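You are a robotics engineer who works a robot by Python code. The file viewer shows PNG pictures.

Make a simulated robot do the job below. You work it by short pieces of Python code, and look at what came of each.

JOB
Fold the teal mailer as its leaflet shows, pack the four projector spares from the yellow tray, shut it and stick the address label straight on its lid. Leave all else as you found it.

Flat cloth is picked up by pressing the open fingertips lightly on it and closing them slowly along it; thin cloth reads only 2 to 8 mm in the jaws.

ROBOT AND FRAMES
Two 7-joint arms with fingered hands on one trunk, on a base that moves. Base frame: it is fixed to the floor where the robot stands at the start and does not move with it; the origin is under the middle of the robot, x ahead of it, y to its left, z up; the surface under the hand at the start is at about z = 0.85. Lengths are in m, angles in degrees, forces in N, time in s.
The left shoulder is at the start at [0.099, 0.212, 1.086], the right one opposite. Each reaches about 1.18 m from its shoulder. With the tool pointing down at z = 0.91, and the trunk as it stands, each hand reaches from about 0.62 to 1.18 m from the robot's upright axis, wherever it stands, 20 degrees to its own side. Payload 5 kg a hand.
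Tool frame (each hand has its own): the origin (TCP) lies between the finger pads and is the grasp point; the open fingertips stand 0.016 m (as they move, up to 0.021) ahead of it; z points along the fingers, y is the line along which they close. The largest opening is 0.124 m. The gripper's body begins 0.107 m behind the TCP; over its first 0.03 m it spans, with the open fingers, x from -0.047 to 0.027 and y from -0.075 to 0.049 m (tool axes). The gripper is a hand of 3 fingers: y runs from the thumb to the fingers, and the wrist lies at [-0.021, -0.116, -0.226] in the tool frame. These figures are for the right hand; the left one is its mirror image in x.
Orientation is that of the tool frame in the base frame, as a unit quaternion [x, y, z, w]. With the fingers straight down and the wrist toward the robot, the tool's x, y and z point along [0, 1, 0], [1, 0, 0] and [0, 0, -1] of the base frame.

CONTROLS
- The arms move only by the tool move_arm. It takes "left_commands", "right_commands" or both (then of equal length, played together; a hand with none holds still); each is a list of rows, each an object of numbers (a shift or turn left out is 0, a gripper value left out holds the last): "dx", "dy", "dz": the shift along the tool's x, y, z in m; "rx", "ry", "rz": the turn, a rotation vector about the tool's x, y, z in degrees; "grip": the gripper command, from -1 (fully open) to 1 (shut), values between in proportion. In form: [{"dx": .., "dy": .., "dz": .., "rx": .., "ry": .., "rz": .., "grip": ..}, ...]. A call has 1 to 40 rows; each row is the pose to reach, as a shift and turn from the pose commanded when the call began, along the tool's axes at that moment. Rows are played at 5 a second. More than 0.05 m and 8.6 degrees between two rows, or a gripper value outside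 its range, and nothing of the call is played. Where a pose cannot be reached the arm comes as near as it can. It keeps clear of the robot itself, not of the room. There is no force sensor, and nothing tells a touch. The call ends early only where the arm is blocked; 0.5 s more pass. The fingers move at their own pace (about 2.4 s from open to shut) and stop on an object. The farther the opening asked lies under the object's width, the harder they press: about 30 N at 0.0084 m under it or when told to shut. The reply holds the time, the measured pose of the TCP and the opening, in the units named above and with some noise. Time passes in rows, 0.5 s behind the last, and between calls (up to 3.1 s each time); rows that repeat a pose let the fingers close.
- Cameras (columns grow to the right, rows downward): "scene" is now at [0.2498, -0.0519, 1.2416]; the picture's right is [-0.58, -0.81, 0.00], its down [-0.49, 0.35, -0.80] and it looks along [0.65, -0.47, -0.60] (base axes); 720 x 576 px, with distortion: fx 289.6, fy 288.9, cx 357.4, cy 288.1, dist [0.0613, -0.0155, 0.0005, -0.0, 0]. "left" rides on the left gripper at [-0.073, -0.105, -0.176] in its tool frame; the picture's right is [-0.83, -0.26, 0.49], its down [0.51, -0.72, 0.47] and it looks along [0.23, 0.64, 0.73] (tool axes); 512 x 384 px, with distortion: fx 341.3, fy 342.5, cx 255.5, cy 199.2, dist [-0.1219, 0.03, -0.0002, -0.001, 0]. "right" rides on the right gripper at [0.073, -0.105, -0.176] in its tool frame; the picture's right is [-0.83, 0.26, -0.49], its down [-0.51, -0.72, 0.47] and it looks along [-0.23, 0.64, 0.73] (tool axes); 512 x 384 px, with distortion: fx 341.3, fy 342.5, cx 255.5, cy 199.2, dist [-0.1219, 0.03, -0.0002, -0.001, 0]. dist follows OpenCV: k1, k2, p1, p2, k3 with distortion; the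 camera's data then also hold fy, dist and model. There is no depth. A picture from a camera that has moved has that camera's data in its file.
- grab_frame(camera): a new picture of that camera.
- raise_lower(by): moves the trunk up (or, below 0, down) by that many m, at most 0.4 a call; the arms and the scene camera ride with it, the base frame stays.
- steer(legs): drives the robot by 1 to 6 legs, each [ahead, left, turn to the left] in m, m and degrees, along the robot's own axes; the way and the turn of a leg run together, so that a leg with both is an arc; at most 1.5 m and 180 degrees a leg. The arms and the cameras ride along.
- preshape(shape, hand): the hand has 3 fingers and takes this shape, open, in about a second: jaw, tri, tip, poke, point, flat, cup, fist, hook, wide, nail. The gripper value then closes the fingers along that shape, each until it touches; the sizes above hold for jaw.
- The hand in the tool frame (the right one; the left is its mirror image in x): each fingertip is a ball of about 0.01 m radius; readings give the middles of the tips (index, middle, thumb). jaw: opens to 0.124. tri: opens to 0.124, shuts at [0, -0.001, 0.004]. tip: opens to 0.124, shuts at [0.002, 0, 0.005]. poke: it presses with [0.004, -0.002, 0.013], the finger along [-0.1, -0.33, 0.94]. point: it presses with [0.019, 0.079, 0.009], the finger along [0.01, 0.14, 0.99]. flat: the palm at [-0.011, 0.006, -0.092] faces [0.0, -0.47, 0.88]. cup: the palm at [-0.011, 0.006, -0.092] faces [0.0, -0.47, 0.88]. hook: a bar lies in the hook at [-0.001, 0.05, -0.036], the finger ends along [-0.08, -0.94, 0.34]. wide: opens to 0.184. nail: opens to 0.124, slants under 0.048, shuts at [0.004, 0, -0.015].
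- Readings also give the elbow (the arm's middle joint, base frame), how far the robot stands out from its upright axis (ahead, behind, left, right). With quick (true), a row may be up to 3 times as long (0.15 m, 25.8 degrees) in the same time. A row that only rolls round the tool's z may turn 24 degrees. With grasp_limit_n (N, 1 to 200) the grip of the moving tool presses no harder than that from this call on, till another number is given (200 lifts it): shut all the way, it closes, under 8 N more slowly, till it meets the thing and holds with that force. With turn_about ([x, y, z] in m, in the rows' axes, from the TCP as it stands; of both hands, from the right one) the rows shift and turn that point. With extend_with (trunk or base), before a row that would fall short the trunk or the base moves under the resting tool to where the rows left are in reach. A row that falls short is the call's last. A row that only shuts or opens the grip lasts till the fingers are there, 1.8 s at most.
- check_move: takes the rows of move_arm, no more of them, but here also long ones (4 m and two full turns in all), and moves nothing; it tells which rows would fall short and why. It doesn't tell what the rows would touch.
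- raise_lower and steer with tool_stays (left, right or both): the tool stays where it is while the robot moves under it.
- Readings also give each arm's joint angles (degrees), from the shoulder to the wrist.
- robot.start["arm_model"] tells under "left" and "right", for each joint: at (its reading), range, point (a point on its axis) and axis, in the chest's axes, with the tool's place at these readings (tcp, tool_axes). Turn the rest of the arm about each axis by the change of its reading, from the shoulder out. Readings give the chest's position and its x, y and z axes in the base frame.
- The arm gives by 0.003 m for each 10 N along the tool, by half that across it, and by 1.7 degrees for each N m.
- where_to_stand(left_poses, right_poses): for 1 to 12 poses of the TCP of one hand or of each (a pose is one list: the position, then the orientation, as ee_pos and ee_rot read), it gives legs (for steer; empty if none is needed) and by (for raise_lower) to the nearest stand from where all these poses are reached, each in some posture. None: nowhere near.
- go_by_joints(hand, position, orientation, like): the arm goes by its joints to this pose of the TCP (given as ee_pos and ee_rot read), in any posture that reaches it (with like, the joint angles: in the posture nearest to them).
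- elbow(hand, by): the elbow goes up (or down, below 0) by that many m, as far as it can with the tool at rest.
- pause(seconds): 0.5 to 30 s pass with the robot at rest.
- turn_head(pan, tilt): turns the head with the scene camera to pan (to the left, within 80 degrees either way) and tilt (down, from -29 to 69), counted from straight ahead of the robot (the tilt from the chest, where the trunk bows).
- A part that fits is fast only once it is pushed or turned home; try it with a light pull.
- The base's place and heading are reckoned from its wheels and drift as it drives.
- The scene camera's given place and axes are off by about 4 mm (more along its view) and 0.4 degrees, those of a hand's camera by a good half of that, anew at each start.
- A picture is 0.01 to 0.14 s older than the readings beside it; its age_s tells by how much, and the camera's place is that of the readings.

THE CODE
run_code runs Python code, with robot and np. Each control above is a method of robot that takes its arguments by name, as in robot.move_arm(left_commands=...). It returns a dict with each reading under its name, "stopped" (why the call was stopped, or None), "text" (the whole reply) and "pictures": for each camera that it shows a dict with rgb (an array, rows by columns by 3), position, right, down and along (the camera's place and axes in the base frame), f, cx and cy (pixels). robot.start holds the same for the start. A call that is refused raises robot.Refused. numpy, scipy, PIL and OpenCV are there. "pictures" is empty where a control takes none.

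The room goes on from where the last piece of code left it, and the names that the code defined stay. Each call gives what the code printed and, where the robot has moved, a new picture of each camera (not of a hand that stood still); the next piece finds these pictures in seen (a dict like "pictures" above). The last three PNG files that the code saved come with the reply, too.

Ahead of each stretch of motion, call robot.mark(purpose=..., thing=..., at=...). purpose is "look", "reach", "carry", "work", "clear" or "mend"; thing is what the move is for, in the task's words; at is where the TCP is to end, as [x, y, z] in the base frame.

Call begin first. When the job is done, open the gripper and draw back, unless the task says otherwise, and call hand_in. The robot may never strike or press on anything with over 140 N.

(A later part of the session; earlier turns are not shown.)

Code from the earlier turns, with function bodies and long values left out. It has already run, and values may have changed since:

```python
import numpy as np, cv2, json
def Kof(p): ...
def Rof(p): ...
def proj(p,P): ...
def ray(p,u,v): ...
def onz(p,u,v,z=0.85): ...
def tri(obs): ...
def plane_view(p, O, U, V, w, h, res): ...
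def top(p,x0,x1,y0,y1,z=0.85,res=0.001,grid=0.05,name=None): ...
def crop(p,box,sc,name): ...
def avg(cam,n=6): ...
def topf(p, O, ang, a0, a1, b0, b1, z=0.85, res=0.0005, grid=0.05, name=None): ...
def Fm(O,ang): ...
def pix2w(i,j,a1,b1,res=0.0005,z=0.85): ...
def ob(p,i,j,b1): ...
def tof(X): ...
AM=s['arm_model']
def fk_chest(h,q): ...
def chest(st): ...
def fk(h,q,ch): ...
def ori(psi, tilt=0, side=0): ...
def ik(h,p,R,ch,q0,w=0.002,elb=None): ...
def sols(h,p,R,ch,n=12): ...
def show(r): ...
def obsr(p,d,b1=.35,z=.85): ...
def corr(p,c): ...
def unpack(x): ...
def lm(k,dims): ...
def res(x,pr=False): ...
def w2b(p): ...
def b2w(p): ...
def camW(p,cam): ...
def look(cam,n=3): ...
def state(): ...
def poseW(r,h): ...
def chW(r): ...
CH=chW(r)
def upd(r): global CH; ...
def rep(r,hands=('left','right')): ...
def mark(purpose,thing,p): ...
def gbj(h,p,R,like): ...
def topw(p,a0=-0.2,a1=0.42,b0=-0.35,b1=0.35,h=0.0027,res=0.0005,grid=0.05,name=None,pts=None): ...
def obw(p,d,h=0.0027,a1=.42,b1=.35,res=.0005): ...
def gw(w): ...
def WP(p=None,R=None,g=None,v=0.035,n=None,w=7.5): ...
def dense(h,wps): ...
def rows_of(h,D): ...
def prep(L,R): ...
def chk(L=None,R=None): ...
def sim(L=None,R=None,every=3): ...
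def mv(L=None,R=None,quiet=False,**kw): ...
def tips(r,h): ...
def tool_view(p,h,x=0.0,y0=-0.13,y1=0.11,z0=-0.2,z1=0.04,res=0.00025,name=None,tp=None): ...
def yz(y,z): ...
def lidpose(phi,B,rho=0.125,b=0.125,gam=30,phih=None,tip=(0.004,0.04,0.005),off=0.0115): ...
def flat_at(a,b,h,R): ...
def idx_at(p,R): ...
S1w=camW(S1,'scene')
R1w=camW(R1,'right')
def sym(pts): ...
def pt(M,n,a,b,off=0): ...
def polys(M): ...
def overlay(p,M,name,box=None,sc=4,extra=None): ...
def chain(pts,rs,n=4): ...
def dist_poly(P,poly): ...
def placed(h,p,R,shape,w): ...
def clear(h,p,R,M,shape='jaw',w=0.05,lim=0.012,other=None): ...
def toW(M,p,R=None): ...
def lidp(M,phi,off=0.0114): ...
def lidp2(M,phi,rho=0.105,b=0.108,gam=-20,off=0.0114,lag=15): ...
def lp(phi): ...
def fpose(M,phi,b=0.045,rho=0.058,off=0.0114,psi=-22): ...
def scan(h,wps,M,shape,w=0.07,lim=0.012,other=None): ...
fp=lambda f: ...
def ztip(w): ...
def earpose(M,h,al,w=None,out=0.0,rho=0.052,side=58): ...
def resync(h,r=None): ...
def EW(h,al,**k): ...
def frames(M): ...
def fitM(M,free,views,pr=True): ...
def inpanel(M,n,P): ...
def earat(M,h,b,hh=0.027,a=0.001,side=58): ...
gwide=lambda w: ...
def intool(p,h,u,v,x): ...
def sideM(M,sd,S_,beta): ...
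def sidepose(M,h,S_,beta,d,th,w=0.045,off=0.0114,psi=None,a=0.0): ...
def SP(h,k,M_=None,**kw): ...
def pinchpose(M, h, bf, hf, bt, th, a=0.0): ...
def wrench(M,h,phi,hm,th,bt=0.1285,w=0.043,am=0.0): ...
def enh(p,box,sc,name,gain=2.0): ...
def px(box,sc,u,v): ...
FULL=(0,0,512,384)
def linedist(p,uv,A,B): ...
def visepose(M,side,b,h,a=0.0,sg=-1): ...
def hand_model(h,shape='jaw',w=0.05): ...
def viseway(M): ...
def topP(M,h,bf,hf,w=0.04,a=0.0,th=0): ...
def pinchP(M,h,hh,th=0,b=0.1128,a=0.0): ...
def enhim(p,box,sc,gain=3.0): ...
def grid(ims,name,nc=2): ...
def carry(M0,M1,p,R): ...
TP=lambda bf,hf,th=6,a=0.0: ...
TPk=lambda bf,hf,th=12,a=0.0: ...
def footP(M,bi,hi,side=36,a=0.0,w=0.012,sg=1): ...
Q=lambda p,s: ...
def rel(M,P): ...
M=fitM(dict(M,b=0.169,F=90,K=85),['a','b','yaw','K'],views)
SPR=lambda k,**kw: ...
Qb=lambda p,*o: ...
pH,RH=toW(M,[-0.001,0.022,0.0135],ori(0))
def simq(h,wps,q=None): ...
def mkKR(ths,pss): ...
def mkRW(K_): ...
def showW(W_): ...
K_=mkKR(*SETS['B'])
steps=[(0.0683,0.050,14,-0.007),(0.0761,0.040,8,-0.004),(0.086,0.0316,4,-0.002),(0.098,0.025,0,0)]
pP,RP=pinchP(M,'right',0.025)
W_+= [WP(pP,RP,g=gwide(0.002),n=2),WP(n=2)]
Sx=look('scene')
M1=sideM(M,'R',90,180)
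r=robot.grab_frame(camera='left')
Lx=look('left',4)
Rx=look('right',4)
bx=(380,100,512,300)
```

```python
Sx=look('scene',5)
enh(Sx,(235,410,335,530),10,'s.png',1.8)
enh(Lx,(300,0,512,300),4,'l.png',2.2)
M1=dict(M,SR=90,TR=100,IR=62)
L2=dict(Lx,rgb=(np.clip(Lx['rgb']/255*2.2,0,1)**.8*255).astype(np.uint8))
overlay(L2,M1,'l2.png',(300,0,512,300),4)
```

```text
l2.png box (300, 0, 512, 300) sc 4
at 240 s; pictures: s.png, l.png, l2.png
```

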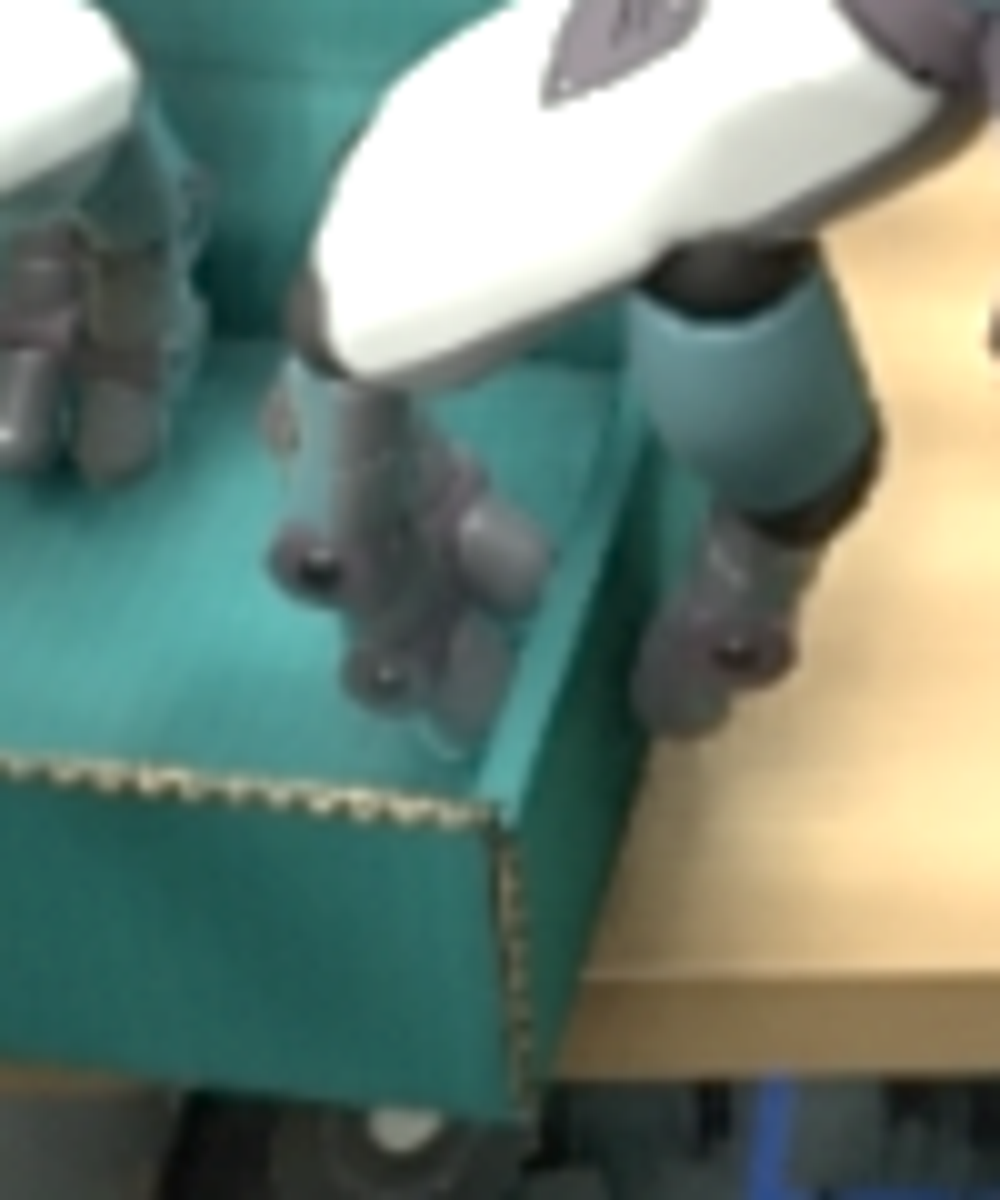

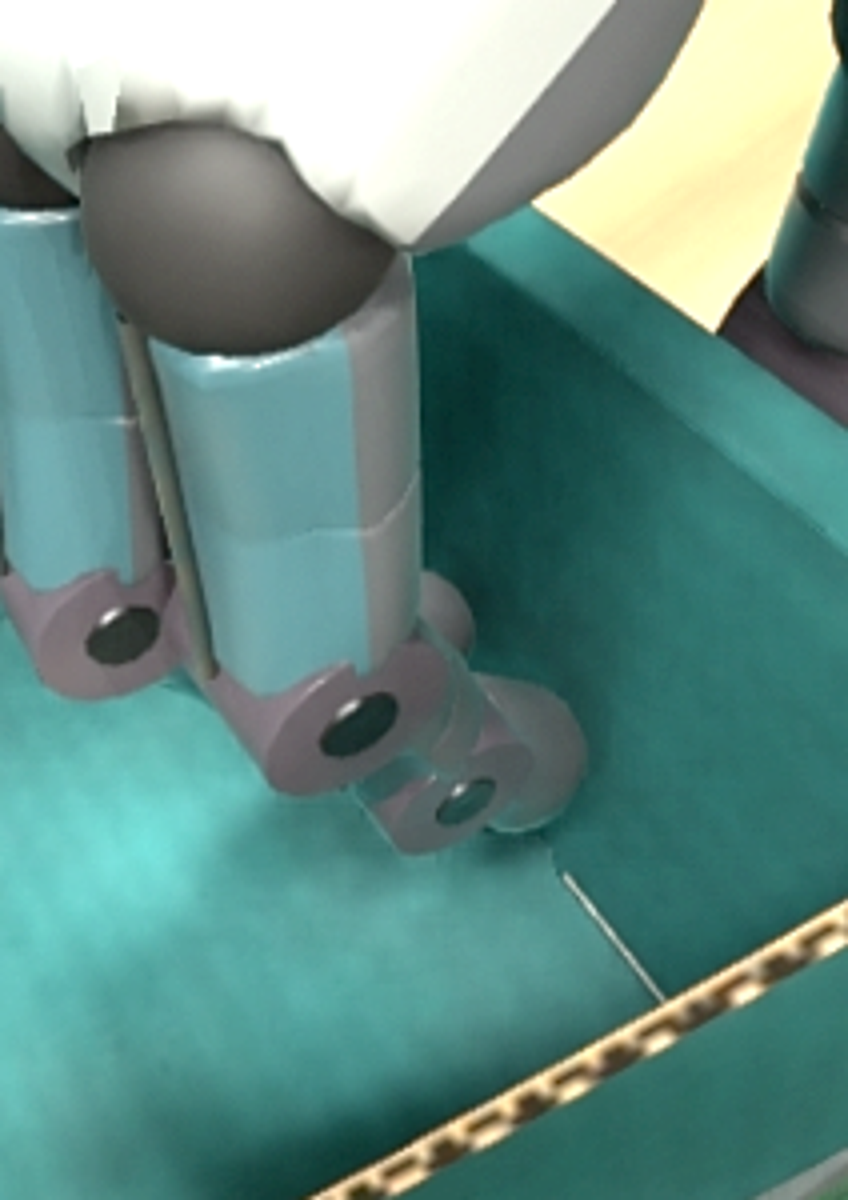

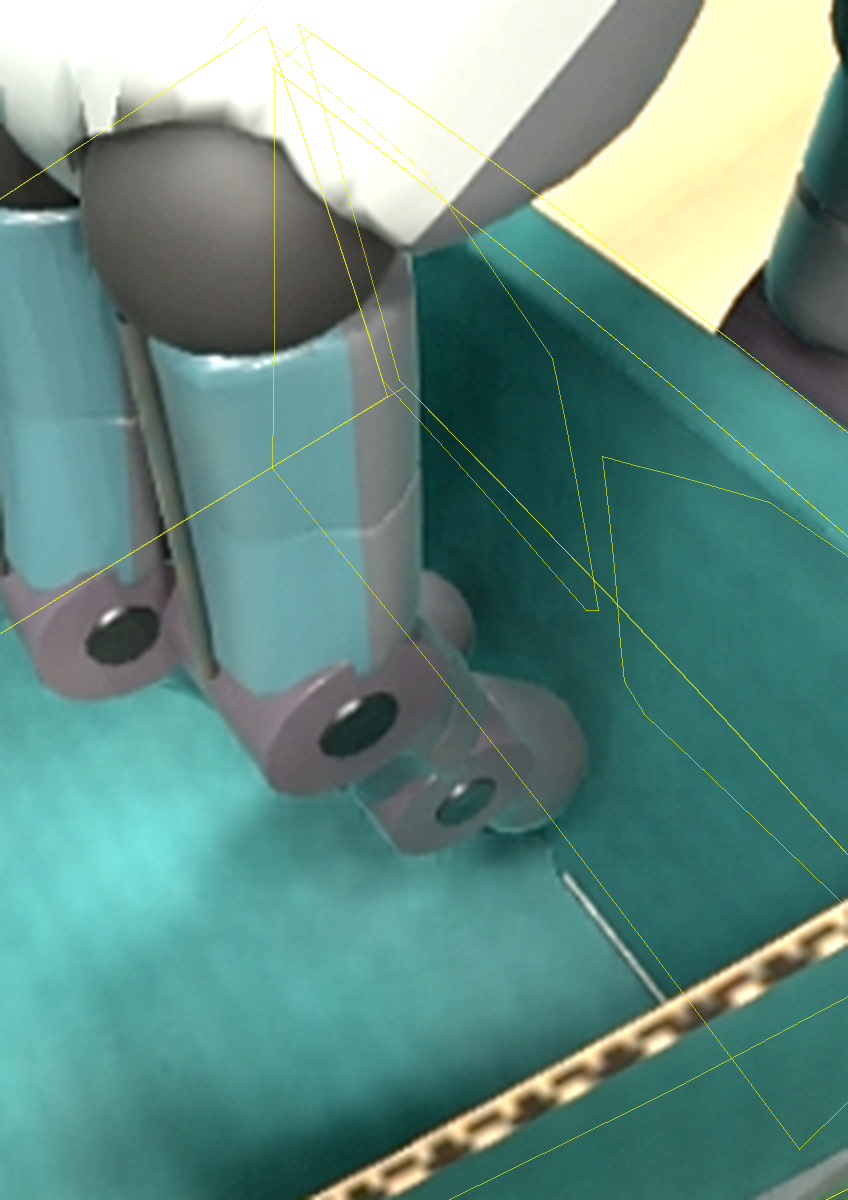

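```python
pT=toW(M,[-0.004,-0.128,0.028])
R1=toW(M,[0,0,0],ori(90,8))[1]
p1=pT+R1@RP.T@(pP-pT)+[0,0,0.001]
mark('work',"mailer's right inner wall",p1)
r=mv(None,[WP(p1,R1,g=1.0,n=3),WP(n=4)],grasp_limit_n=200)
print(rel(M,tips(r,'right')),rel(M,tips(r,'left')))
Lx=look('left',4);Rx=look('right',4)
enh(Lx,(300,0,512,300),4,'l.png',2.2)
enh(Rx,(120,130,330,330),5,'r.png',2.2)
```

```text
t 241.7 stopped None
  left [-0.0821  0.191   0.0194] err mm [1.1 0.5 6.9] deg [ 0.1 -0.2  0.3] w 0.0608 q [55, 52, -30, 122, 40, -78, 36] elb [-0.51  0.52  0.12]
  right [-0.1068  0.0565  0.0308] err mm [ 0.4 -1.2 -0.3] deg [-0.1 -0.1 -0.2] w 0.0154 q [142, 15, -140, 105, 22, 7, 80] elb [-0.24 -0.38  0.55]
[[-0.0103 -0.1014  0.0297]
 [ 0.013  -0.0982  0.0291]
 [-0.0039 -0.1245  0.0282]] [[ 0.039   0.0143  0.0146]
 [ 0.0402  0.0388  0.0142]
 [-0.0412  0.0235  0.0158]]
at 242 s; pictures: scene, right, l.png, r.png
```

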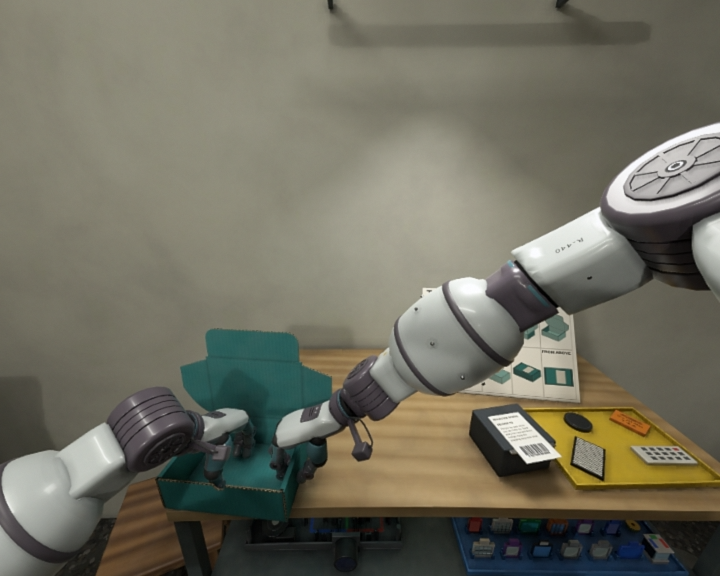

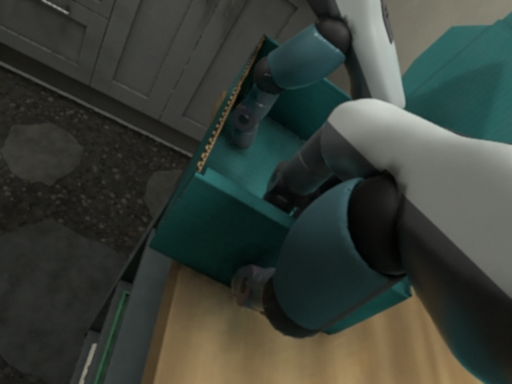

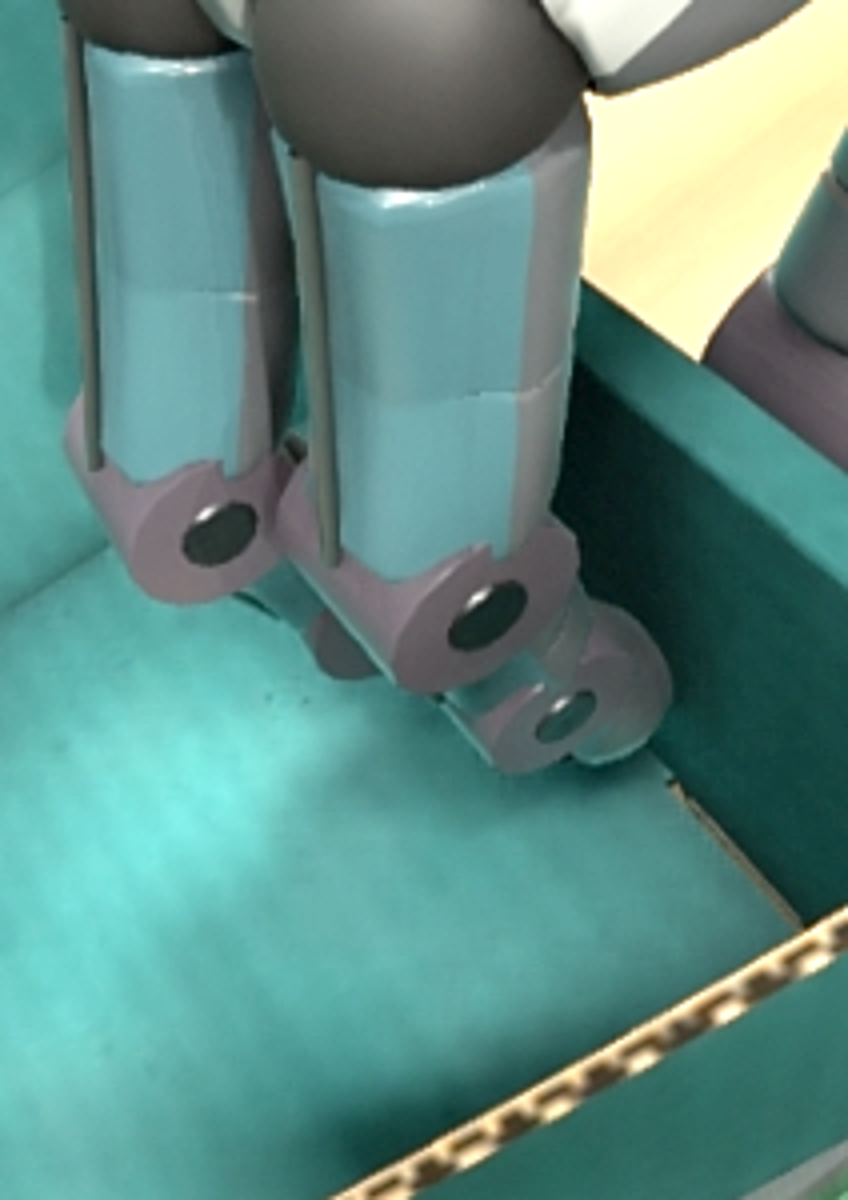

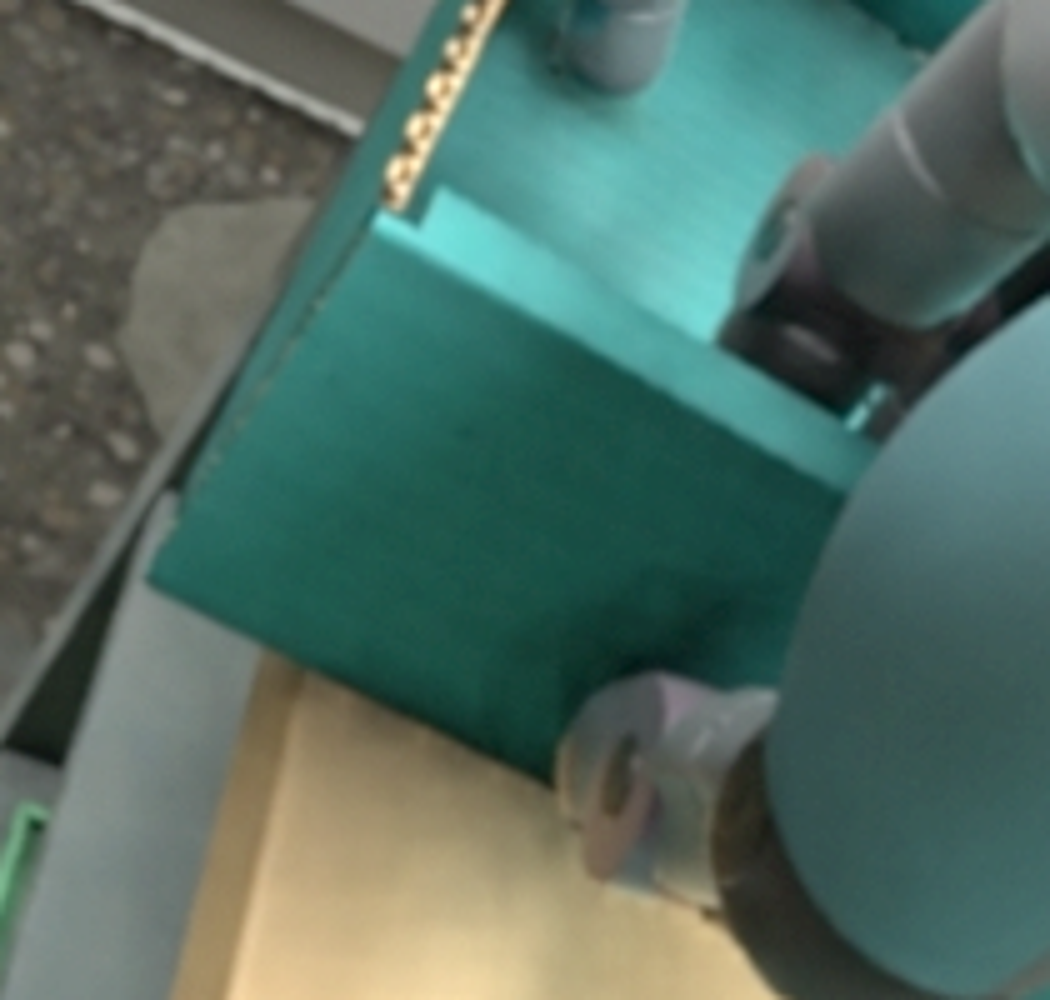

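```python
p2,R2=pinchP(M,'right',0.023,0,0.1128)
p3,R3=pinchP(M,'right',0.025,0,0.106)
mark('work',"mailer's right inner wall",p3)
r=mv(None,[WP(p2,R2,n=3),WP(n=2),WP(p3,R3,g=gwide(0.032),n=4),WP(n=1)])
print(rel(M,tips(r,'right')),rel(M,tips(r,'left')))
Lx=look('left',4);Rx=look('right',4)
enh(Lx,(300,0,512,300),4,'l.png',2.2)
enh(Rx,(120,130,330,330),5,'r.png',2.2)
```

```text
t 244.2 stopped None
  left [-0.0825  0.191   0.0196] err mm [0.7 0.5 7.1] deg [0.1 0.2 0.2] w 0.0617 q [55, 52, -30, 122, 40, -79, 36] elb [-0.51  0.52  0.12]
  right [-0.1051  0.0653  0.0296] err mm [1.  0.8 1.6] deg [ 0.  -0.2 -0.1] w 0.0318 q [148, 5, -147, 103, 25, 9, 86] elb [-0.25 -0.3   0.59]
[[-0.0109 -0.0812  0.0242]
 [ 0.0123 -0.0802  0.0253]
 [-0.0023 -0.1326  0.0265]] [[ 0.0397  0.0139  0.0159]
 [ 0.0398  0.0384  0.0157]
 [-0.0425  0.0218  0.0148]]
at 244 s; pictures: scene, right, l.png, r.png
```

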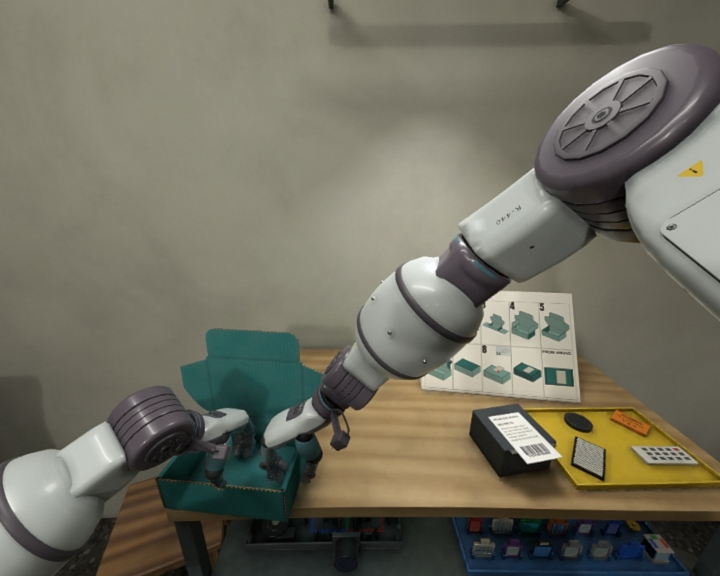

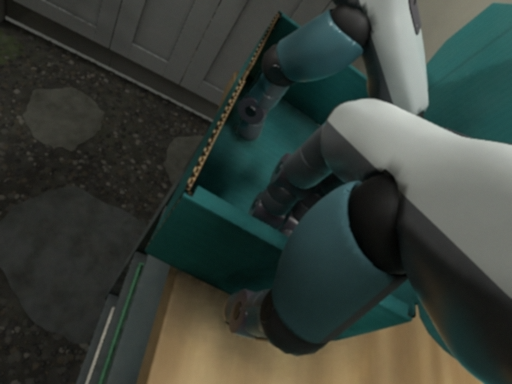

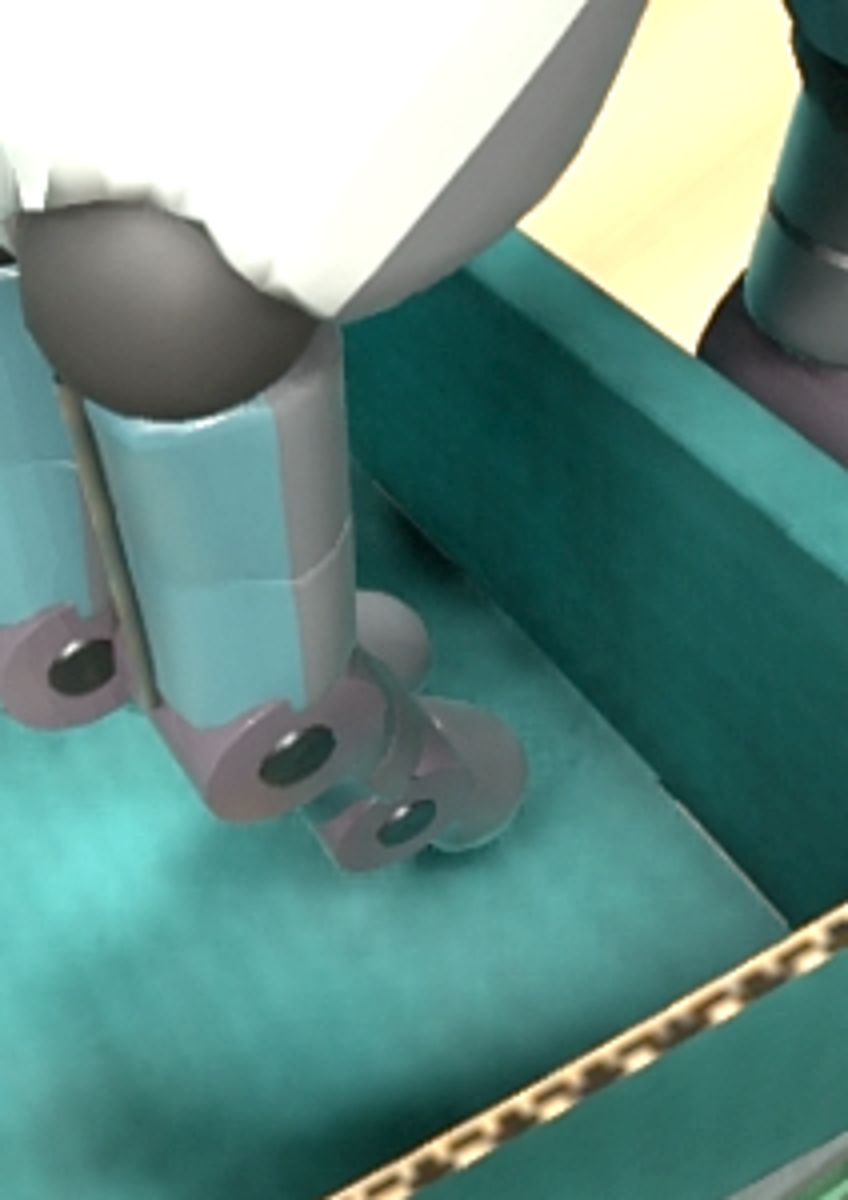

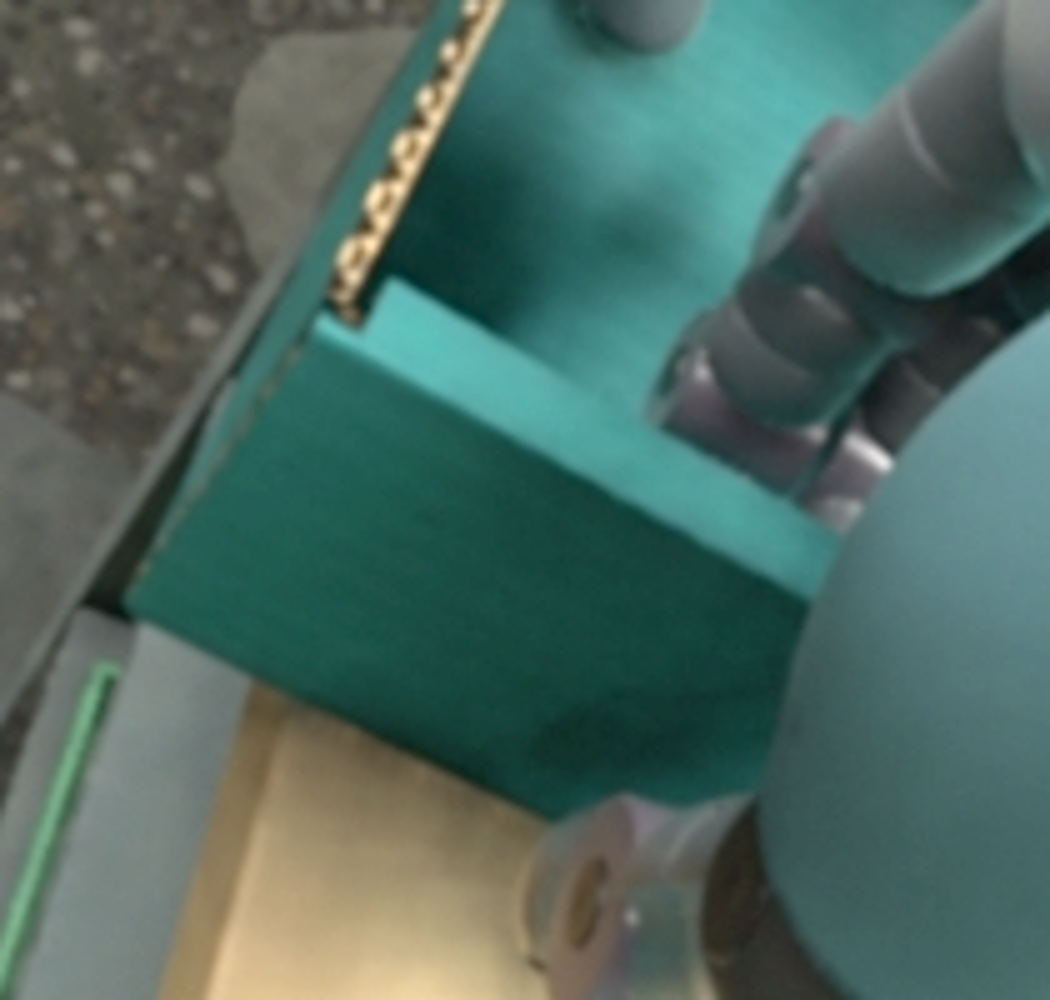

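```python
M=dict(M,SR=90,TR=90,IR=90,eFR=90,eKR=90)
print(np.round(AM['right']['range']) if 'right' in AM else AM.keys())
def flap(M,n,h,pa,pb,zin,m):
    # pinch of a lid flap: thumb on the inner face, fingers outside; zin = in-plane pointing direction (flat coords); m = lead angle
    R,t=frames(M)[n];y=-R[:,2];z=R@np.array([zin[0],zin[1],0.]);z/=np.linalg.norm(z)
    c,s=np.cos(np.radians(m)),np.sin(np.radians(m));y,z=c*y-s*z,c*z+s*y
    Rm=np.c_[np.cross(y,z),y,z];sg=1 if h=='left' else -1
    return R@[pa,pb,0]+t-Rm@[sg*0.002,0,0.0045],Rm
def wingP(M,h,th,lam,m,p=45,ap=0.10,d=0.042):
    sg=1 if h=='left' else -1;n='wL' if sg>0 else 'wR'
    return flap(dict(M,lid=lam,**{n:th}),n,h,0.1485+ap,sg*(0.1056+d),(-np.sin(np.radians(p)),-sg*np.cos(np.radians(p))),m)
def tuckP(M,h,th,lam,m,b=0.0,d=0.05): return flap(dict(M,lid=lam,tuck=th),'tuck',h,0.292+d,b,(-1,0),m)
WK=[(0,0,20),(15,0,16),(30,0,8),(45,0,0),(60,0,-8),(75,0,-18),(92,4,-27),(92,20,-27),(92,35,-27),(92,48,-27)]
for (a_,b_) in [(-0.03,0.0),(0.02,0.02),(0.02,-0.02)]:
    Mt=dict(M,a=a_,b=b_,yaw=0);print('box',a_,b_)
    for h,q0 in (('right',[79,20,-70,102,15,-75,60]),('left',[55,40,-30,110,40,-78,0])):
        q=np.array(q0,float)
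        for k in WK:
            p,R=wingP(Mt,h,*k)
            for _ in range(3): q,e,a,pts=ik(h,p,R,CH,q,w=0.02)
            if k in (WK[0],WK[3],WK[6],WK[9]): print('  ',h,k,p.round(3),q.round(0),round(e*1000,1),round(a,1),'elb',pts[3].round(2),'wr',pts[5].round(2))
    q=np.array([79,20,-70,102,15,-75,60.])
    for k in [(0,0,25),(50,0,5),(102,0,-20)]:
        p,R=tuckP(Mt,'right',*k)
        for _ in range(4): q,e,a,pts=ik('right',p,R,CH,q,w=0.02)
        print('   tuck',k,p.round(3),q.round(0),round(e*1000,1),round(a,1),'elb',pts[3].round(2),'wr',pts[5].round(2))
```

```text
[[ -66.  170.]
 [ -23.  147.]
 [-147.  147.]
 [   2.  144.]
 [-164.  164.]
 [-115.  115.]
 [-172.  172.]]
box -0.03 0.0
   right (0, 0, 20) [ 0.055 -0.149  0.18 ] [ 70.  41. -38. 114.  37. -57.  78.] 0.0 0.0 elb [-0.41 -0.57  0.12] wr [-0.12 -0.29  0.3 ]
   right (45, 0, 0) [ 0.026 -0.137  0.182] [ 72.  29. -39. 120.  16. -96. 106.] 0.0 0.0 elb [-0.36 -0.49  0.09] wr [-0.17 -0.18  0.34]
   right (92, 4, -27) [ 0.006 -0.106  0.18 ] [  70.   16.  -38.  120.    2. -115.  131.] 0.0 0.0 elb [-0.35 -0.39  0.05] wr [-0.19 -0.1   0.34]
   right (92, 48, -27) [-0.054 -0.106  0.121] [ 52.  30. -57. 124. -47. -80. 163.] 0.0 0.0 elb [-0.49 -0.49 -0.01] wr [-0.31 -0.1   0.1 ]
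   left (0, 0, 20) [0.055 0.149 0.18 ] [ 55.  23.   0. 111.  43. -73.  42.] 0.0 0.0 elb [-0.45  0.34  0.  ] wr [-0.12  0.29  0.3 ]
   left (45, 0, 0) [0.026 0.137 0.182] [ 56.  14.  -5. 122.  10. -97.  72.] 0.0 0.0 elb [-0.42  0.26 -0.01] wr [-0.17  0.18  0.34]
   left (92, 4, -27) [0.006 0.106 0.18 ] [  56.    3.   -8.  124.  -12. -109.   96.] 0.0 0.0 elb [-0.42  0.16 -0.03] wr [-0.19  0.1   0.34]
   left (92, 48, -27) [-0.054  0.106  0.121] [ 22.   2.  -8. 129. -33. -39. 120.] 0.0 0.0 elb [-0.7   0.16 -0.1 ] wr [-0.31  0.1   0.1 ]
   tuck (0, 0, 25) [0.062 0.002 0.273] [ 98.  18. -58. 106.  20. -96.  60.] 0.0 0.0 elb [-0.24 -0.4   0.24] wr [-0.13 -0.02  0.44]
   tuck (50, 0, 5) [0.02  0.002 0.256] [ 91.  24. -71. 120. -16. -89.  72.] 0.0 0.0 elb [-0.27 -0.44  0.19] wr [-0.23 -0.02  0.31]
   tuck (102, 0, -20) [0.006 0.002 0.213] [ 87.  26. -86. 114. -55. -86.  90.] 0.0 0.0 elb [-0.3  -0.46  0.15] wr [-0.24 -0.02  0.15]
box 0.02 0.02
   right (0, 0, 20) [ 0.105 -0.129  0.18 ] [ 74.  36. -40. 106.  37. -56.  75.] 0.0 0.0 elb [-0.37 -0.54  0.12] wr [-0.07 -0.27  0.3 ]
   right (45, 0, 0) [ 0.076 -0.117  0.182] [ 75.  25. -40. 112.  15. -93. 104.] 0.0 0.0 elb [-0.34 -0.46  0.1 ] wr [-0.12 -0.16  0.34]
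   right (92, 4, -27) [ 0.056 -0.086  0.18 ] [  72.   13.  -38.  111.    1. -110.  130.] 0.0 0.0 elb [-0.33 -0.36  0.06] wr [-0.14 -0.08  0.34]
   right (92, 48, -27) [-0.004 -0.086  0.121] [ 55.  25. -55. 117. -46. -77. 162.] 0.0 0.0 elb [-0.46 -0.45 -0.01] wr [-0.26 -0.08  0.1 ]
   left (0, 0, 20) [0.105 0.169 0.18 ] [ 59.  25.  -2. 103.  45. -70.  39.] 0.0 0.0 elb [-0.42  0.35  0.03] wr [-0.07  0.31  0.3 ]
   left (45, 0, 0) [0.076 0.157 0.182] [ 60.  16.  -5. 114.  12. -93.  71.] 0.0 0.0 elb [-0.4   0.28  0.01] wr [-0.12  0.2   0.34]
   left (92, 4, -27) [0.056 0.126 0.18 ] [  59.    4.   -7.  117.   -9. -105.   97.] 0.0 0.0 elb [-0.4   0.18 -0.01] wr [-0.14  0.12  0.34]
   left (92, 48, -27) [-0.004  0.126  0.121] [ 27.   2.  -5. 123. -28. -37. 117.] 0.0 0.0 elb [-0.65  0.16 -0.1 ] wr [-0.26  0.12  0.1 ]
   tuck (0, 0, 25) [0.112 0.022 0.273] [100.  15. -59.  97.  20. -91.  58.] 0.0 0.0 elb [-0.23 -0.37  0.25] wr [-0.08  0.    0.44]
   tuck (50, 0, 5) [0.07  0.022 0.256] [ 92.  21. -70. 112. -16. -84.  72.] 0.0 0.0 elb [-0.26 -0.42  0.19] wr [-0.18  0.    0.31]
   tuck (102, 0, -20) [0.056 0.022 0.213] [ 88.  23. -84. 106. -53. -82.  92.] 0.0 0.0 elb [-0.29 -0.43  0.15] wr [-0.19  0.    0.15]
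box 0.02 -0.02
   right (0, 0, 20) [ 0.105 -0.169  0.18 ] [ 74.  40. -39. 106.  41. -54.  73.] 0.0 0.0 elb [-0.39 -0.57  0.13] wr [-0.07 -0.31  0.3 ]
   right (45, 0, 0) [ 0.076 -0.157  0.182] [ 75.  29. -38. 113.  18. -91. 103.] 0.0 0.0 elb [-0.35 -0.49  0.11] wr [-0.12 -0.2   0.34]
   right (92, 4, -27) [ 0.056 -0.126  0.18 ] [  72.   18.  -37.  113.    5. -109.  130.] 0.0 0.0 elb [-0.34 -0.4   0.07] wr [-0.14 -0.12  0.34]
   right (92, 48, -27) [-0.004 -0.126  0.121] [ 52.  29. -52. 119. -44. -74. 162.] 0.0 0.0 elb [-0.48 -0.48 -0.  ] wr [-0.26 -0.12  0.1 ]
   left (0, 0, 20) [0.105 0.129 0.18 ] [ 60.  22.  -4. 104.  41. -71.  42.] 0.0 0.0 elb [-0.41  0.32  0.02] wr [-0.07  0.27  0.3 ]
   left (45, 0, 0) [0.076 0.117 0.182] [ 61.  12.  -7. 114.   7. -94.  72.] 0.0 0.0 elb [-0.39  0.24  0.  ] wr [-0.12  0.16  0.34]
   left (92, 4, -27) [0.056 0.086 0.18 ] [  60.    1.   -9.  117.  -13. -105.   97.] 0.0 0.0 elb [-0.4   0.15 -0.01] wr [-0.14  0.08  0.34]
   left (92, 48, -27) [-0.004  0.086  0.121] [ 28.   1. -10. 122. -35. -40. 122.] 0.0 0.0 elb [-0.64  0.15 -0.1 ] wr [-0.26  0.08  0.1 ]
   tuck (0, 0, 25) [ 0.112 -0.018  0.273] [ 99.  19. -58.  99.  21. -90.  57.] 0.0 0.0 elb [-0.24 -0.4   0.25] wr [-0.08 -0.04  0.44]
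   tuck (50, 0, 5) [ 0.07  -0.018  0.256] [ 90.  25. -68. 114. -15. -82.  71.] 0.0 0.0 elb [-0.28 -0.45  0.18] wr [-0.18 -0.04  0.31]
   tuck (102, 0, -20) [ 0.056 -0.018  0.213] [ 85.  27. -81. 109. -55. -78.  92.] 0.0 0.0 elb [-0.31 -0.47  0.14] wr [-0.19 -0.04  0.15]
at 244 s; pictures: none, as the robot has not moved
```

```python
Mn=dict(M,a=0.02,b=0.02,yaw=0.0)
pP,RP=pinchP(M,'right',0.025);pN,RN=carry(M,Mn,pP,RP)
LW=[WP(n=1),WP(pH+[-0.004,0,0.105],RH,v=0.03)]
RW=[WP(pP,RP,g=1.0,n=3),WP(n=3),WP(pP+(pN-pP)*0.08,n=1),WP(pP+(pN-pP)*0.92,RN,v=0.022),WP(pN,RN,n=2)]
chk(LW,RW)
for q,e,el in simq('right',RW)[::3]: print(q.round(0),round(e*1000,1),el.round(2))
```

```text
17 rows: every row is in reach
left fingertips at the last pose, as now bent (base frame): [[0.742, -0.003, 0.964], [0.753, 0.018, 0.964], [0.673, 0.042, 0.964]]
right fingertips at the last pose, as now bent (base frame): [[0.717, -0.253, 0.873], [0.739, -0.259, 0.874], [0.708, -0.305, 0.875]]
[ 148.    5. -147.  103.   25.   10.   85.] 0.0 [-0.25 -0.3   0.59]
[ 148.    5. -147.  103.   24.   10.   85.] 0.0 [-0.25 -0.3   0.59]
[ 147.    7. -147.  102.   19.   11.   89.] 0.0 [-0.25 -0.32  0.59]
[ 145.   12. -147.   97.    6.   19.   94.] 0.0 [-0.25 -0.36  0.57]
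[ 143.   16. -147.   91.    2.   27.   91.] 0.0 [-0.25 -0.39  0.55]
[ 141.   18. -147.   85.    0.   34.   89.] 0.0 [-0.24 -0.4   0.53]
at 244 s; pictures: scene
```

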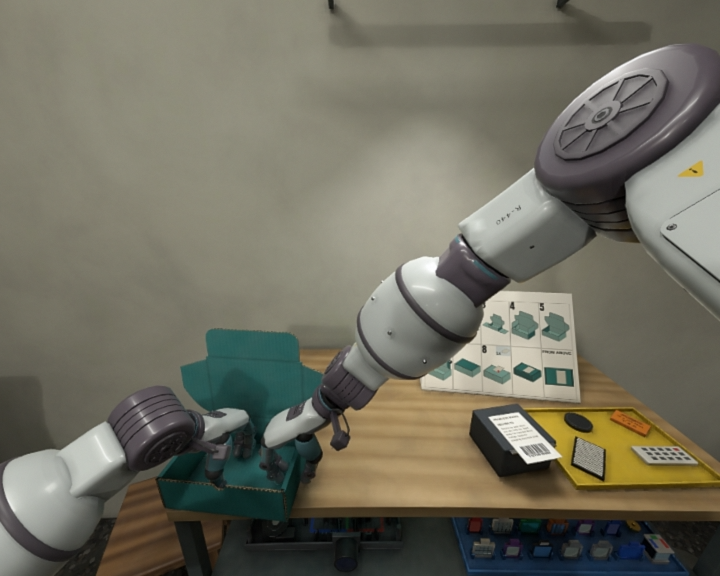

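```python
mark('carry',"teal mailer",pN)
r=mv(LW,RW,grasp_limit_n=18)
M=Mn
Sx=look('scene');Lx=look('left');Rx=look('right')
bS1,scS1=overlay(Sx,M,'s.png');overlay(Lx,M,'l.png',FULL,2.2);overlay(Rx,M,'r.png',FULL,2.2)
```

```text
t 248.2 stopped None
  left [-0.0871  0.1901  0.1189] err mm [ 0.1 -0.3  0.4] deg [0.1 0.2 0.2] w 0.0599 q [64, 53, -28, 126, 48, -88, 37] elb [-0.47  0.52  0.15]
  right [ 0.0173 -0.0928  0.0279] err mm [ 0.8 -0.  -0.1] deg [ 0.2 -0.1  0.1] w 0.0059 q [137, 23, -138, 84, -16, 36, 99] elb [-0.25 -0.44  0.5 ]
s.png box (230, 282, 416, 486) sc 5.392
l.png box (0, 0, 512, 384) sc 2.2
r.png box (0, 0, 512, 384) sc 2.2
at 248 s; pictures: scene, right, left, s.png, l.png, r.png
```

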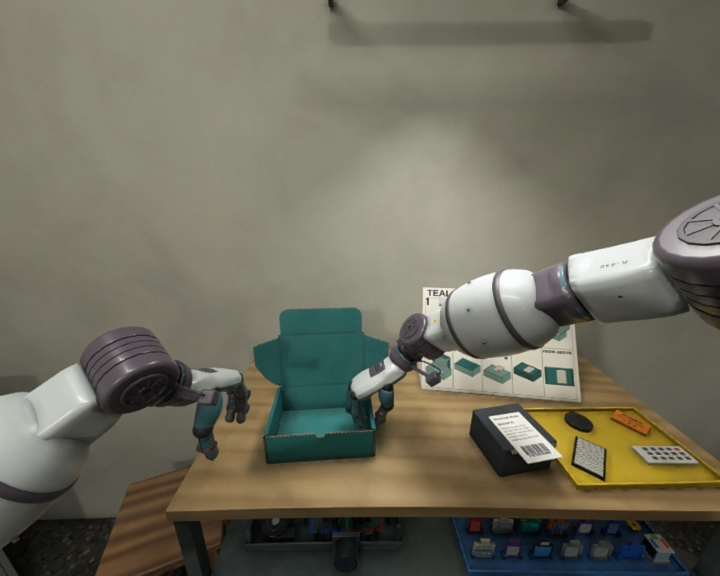

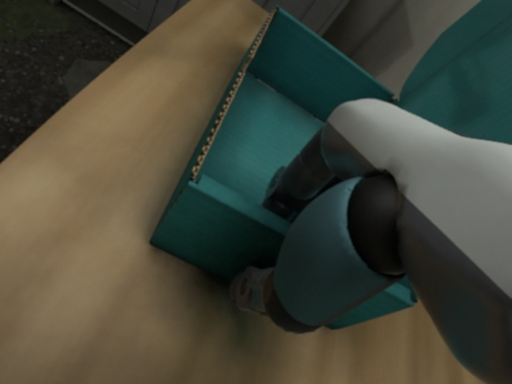

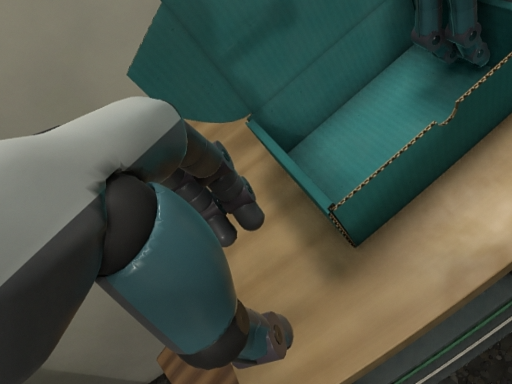

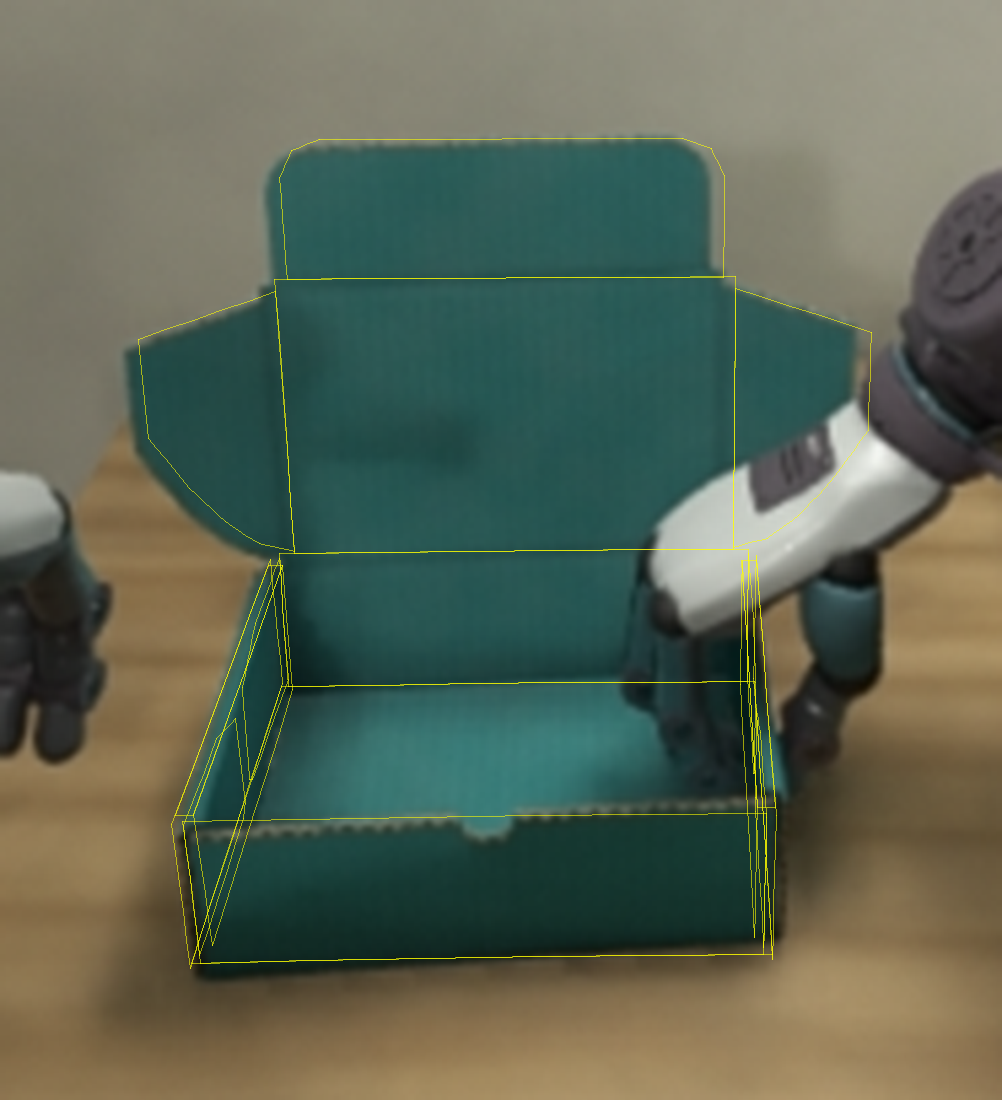

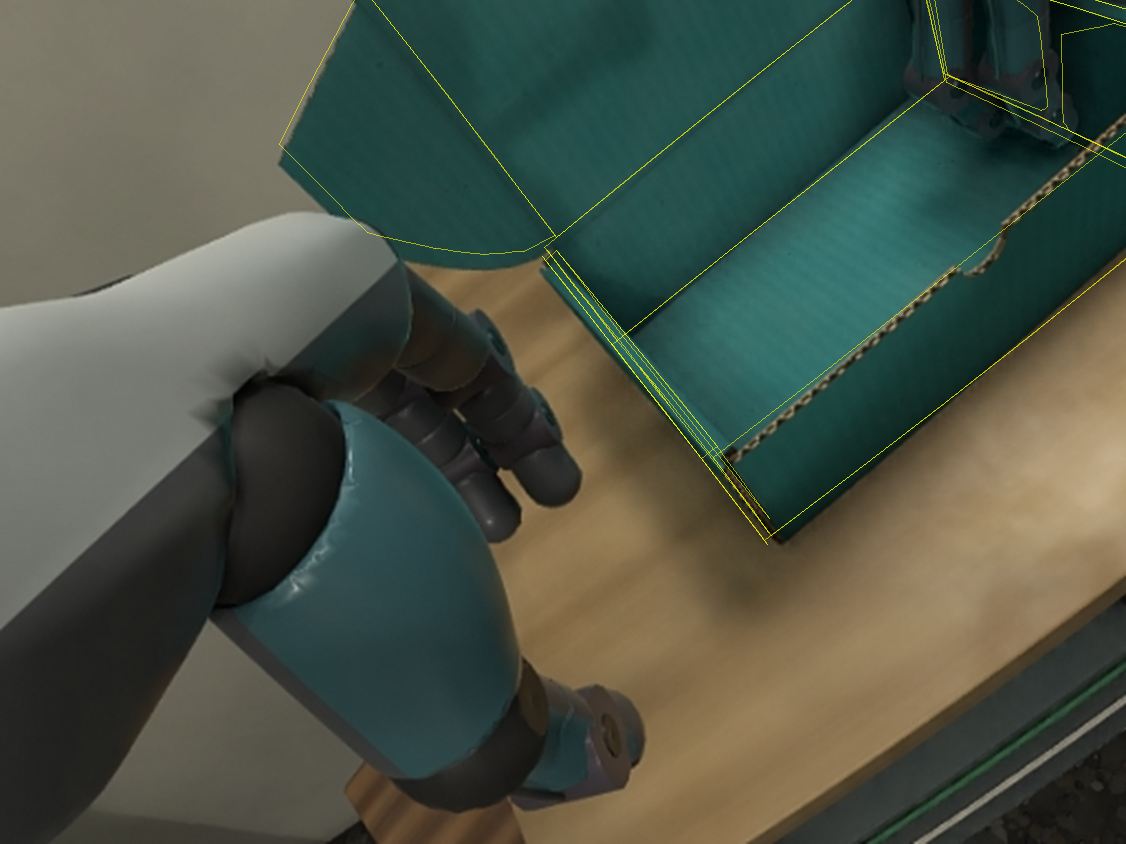

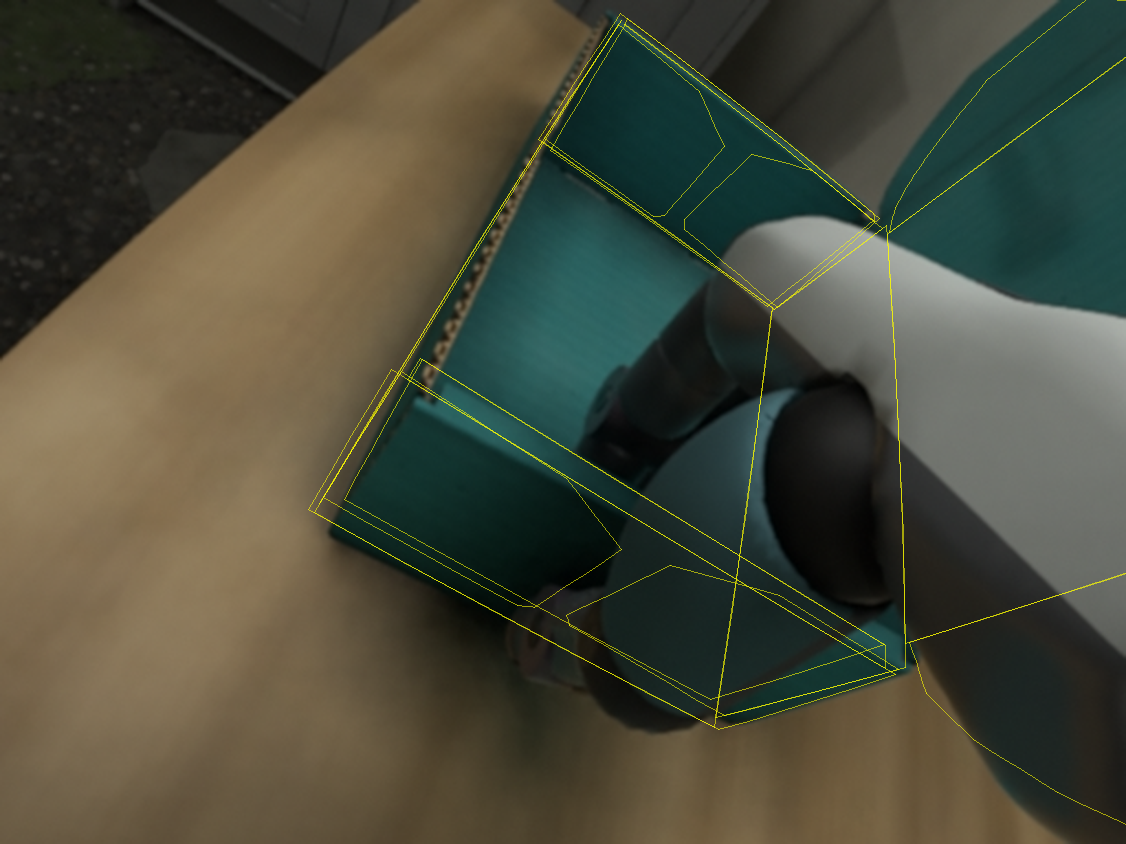

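```python
S5=look('scene',8)
for nm in ('S5','S1w','R1w','S3','S4'):
    p=globals()[nm];print(nm,p['position'].round(3),np.round(p['along'],2),proj(p,np.array([[-0.02,-0.63,0.005]])))
crop(S5,(460,390,720,500),5.5,'s.png')
uv=proj(R1w,np.array([[-0.13,-0.3,0],[0.1,-0.3,0],[-0.13,-0.8,0],[0.1,-0.8,0]]));print(uv)
crop(R1w,FULL,2.6,'r.png')
uv=proj(S1w,np.array([[-0.13,-0.3,0],[0.1,-0.3,0],[-0.13,-0.8,0],[0.1,-0.8,0]]));print(uv)
b1=(int(uv[:,0].min()-15),int(uv[:,1].min()-30),int(uv[:,0].max()+15),int(uv[:,1].max()+15));print(b1)
crop(S1w,b1,5,'s1.png')
```

```text
S5 [-0.528 -0.057  0.573] [ 0.94 -0.01 -0.35] [[609.9331 446.5804]]
S1w [-0.545 -0.105  0.551] [ 0.64 -0.47 -0.61] [[392.5477 284.9842]]
R1w [-0.352 -0.623  0.396] [ 0.64 -0.23 -0.73] [[186.822  163.2221]]
S3 [-0.529 -0.057  0.577] [ 0.94 -0.01 -0.35] [[608.9867 447.4736]]
S4 [-0.529 -0.057  0.576] [ 0.94 -0.01 -0.35] [[609.2618 447.2337]]
[[-91.4135  81.7283]
 [ 38.5489   8.7569]
 [262.0911 281.773 ]
 [293.2159 170.7569]]
[[319.5679 357.611 ]
 [279.0122 306.4547]
 [455.7658 284.1519]
 [405.174  254.3682]]
(264, 224, 470, 372)
at 248 s; pictures: s.png, r.png, s1.png
```

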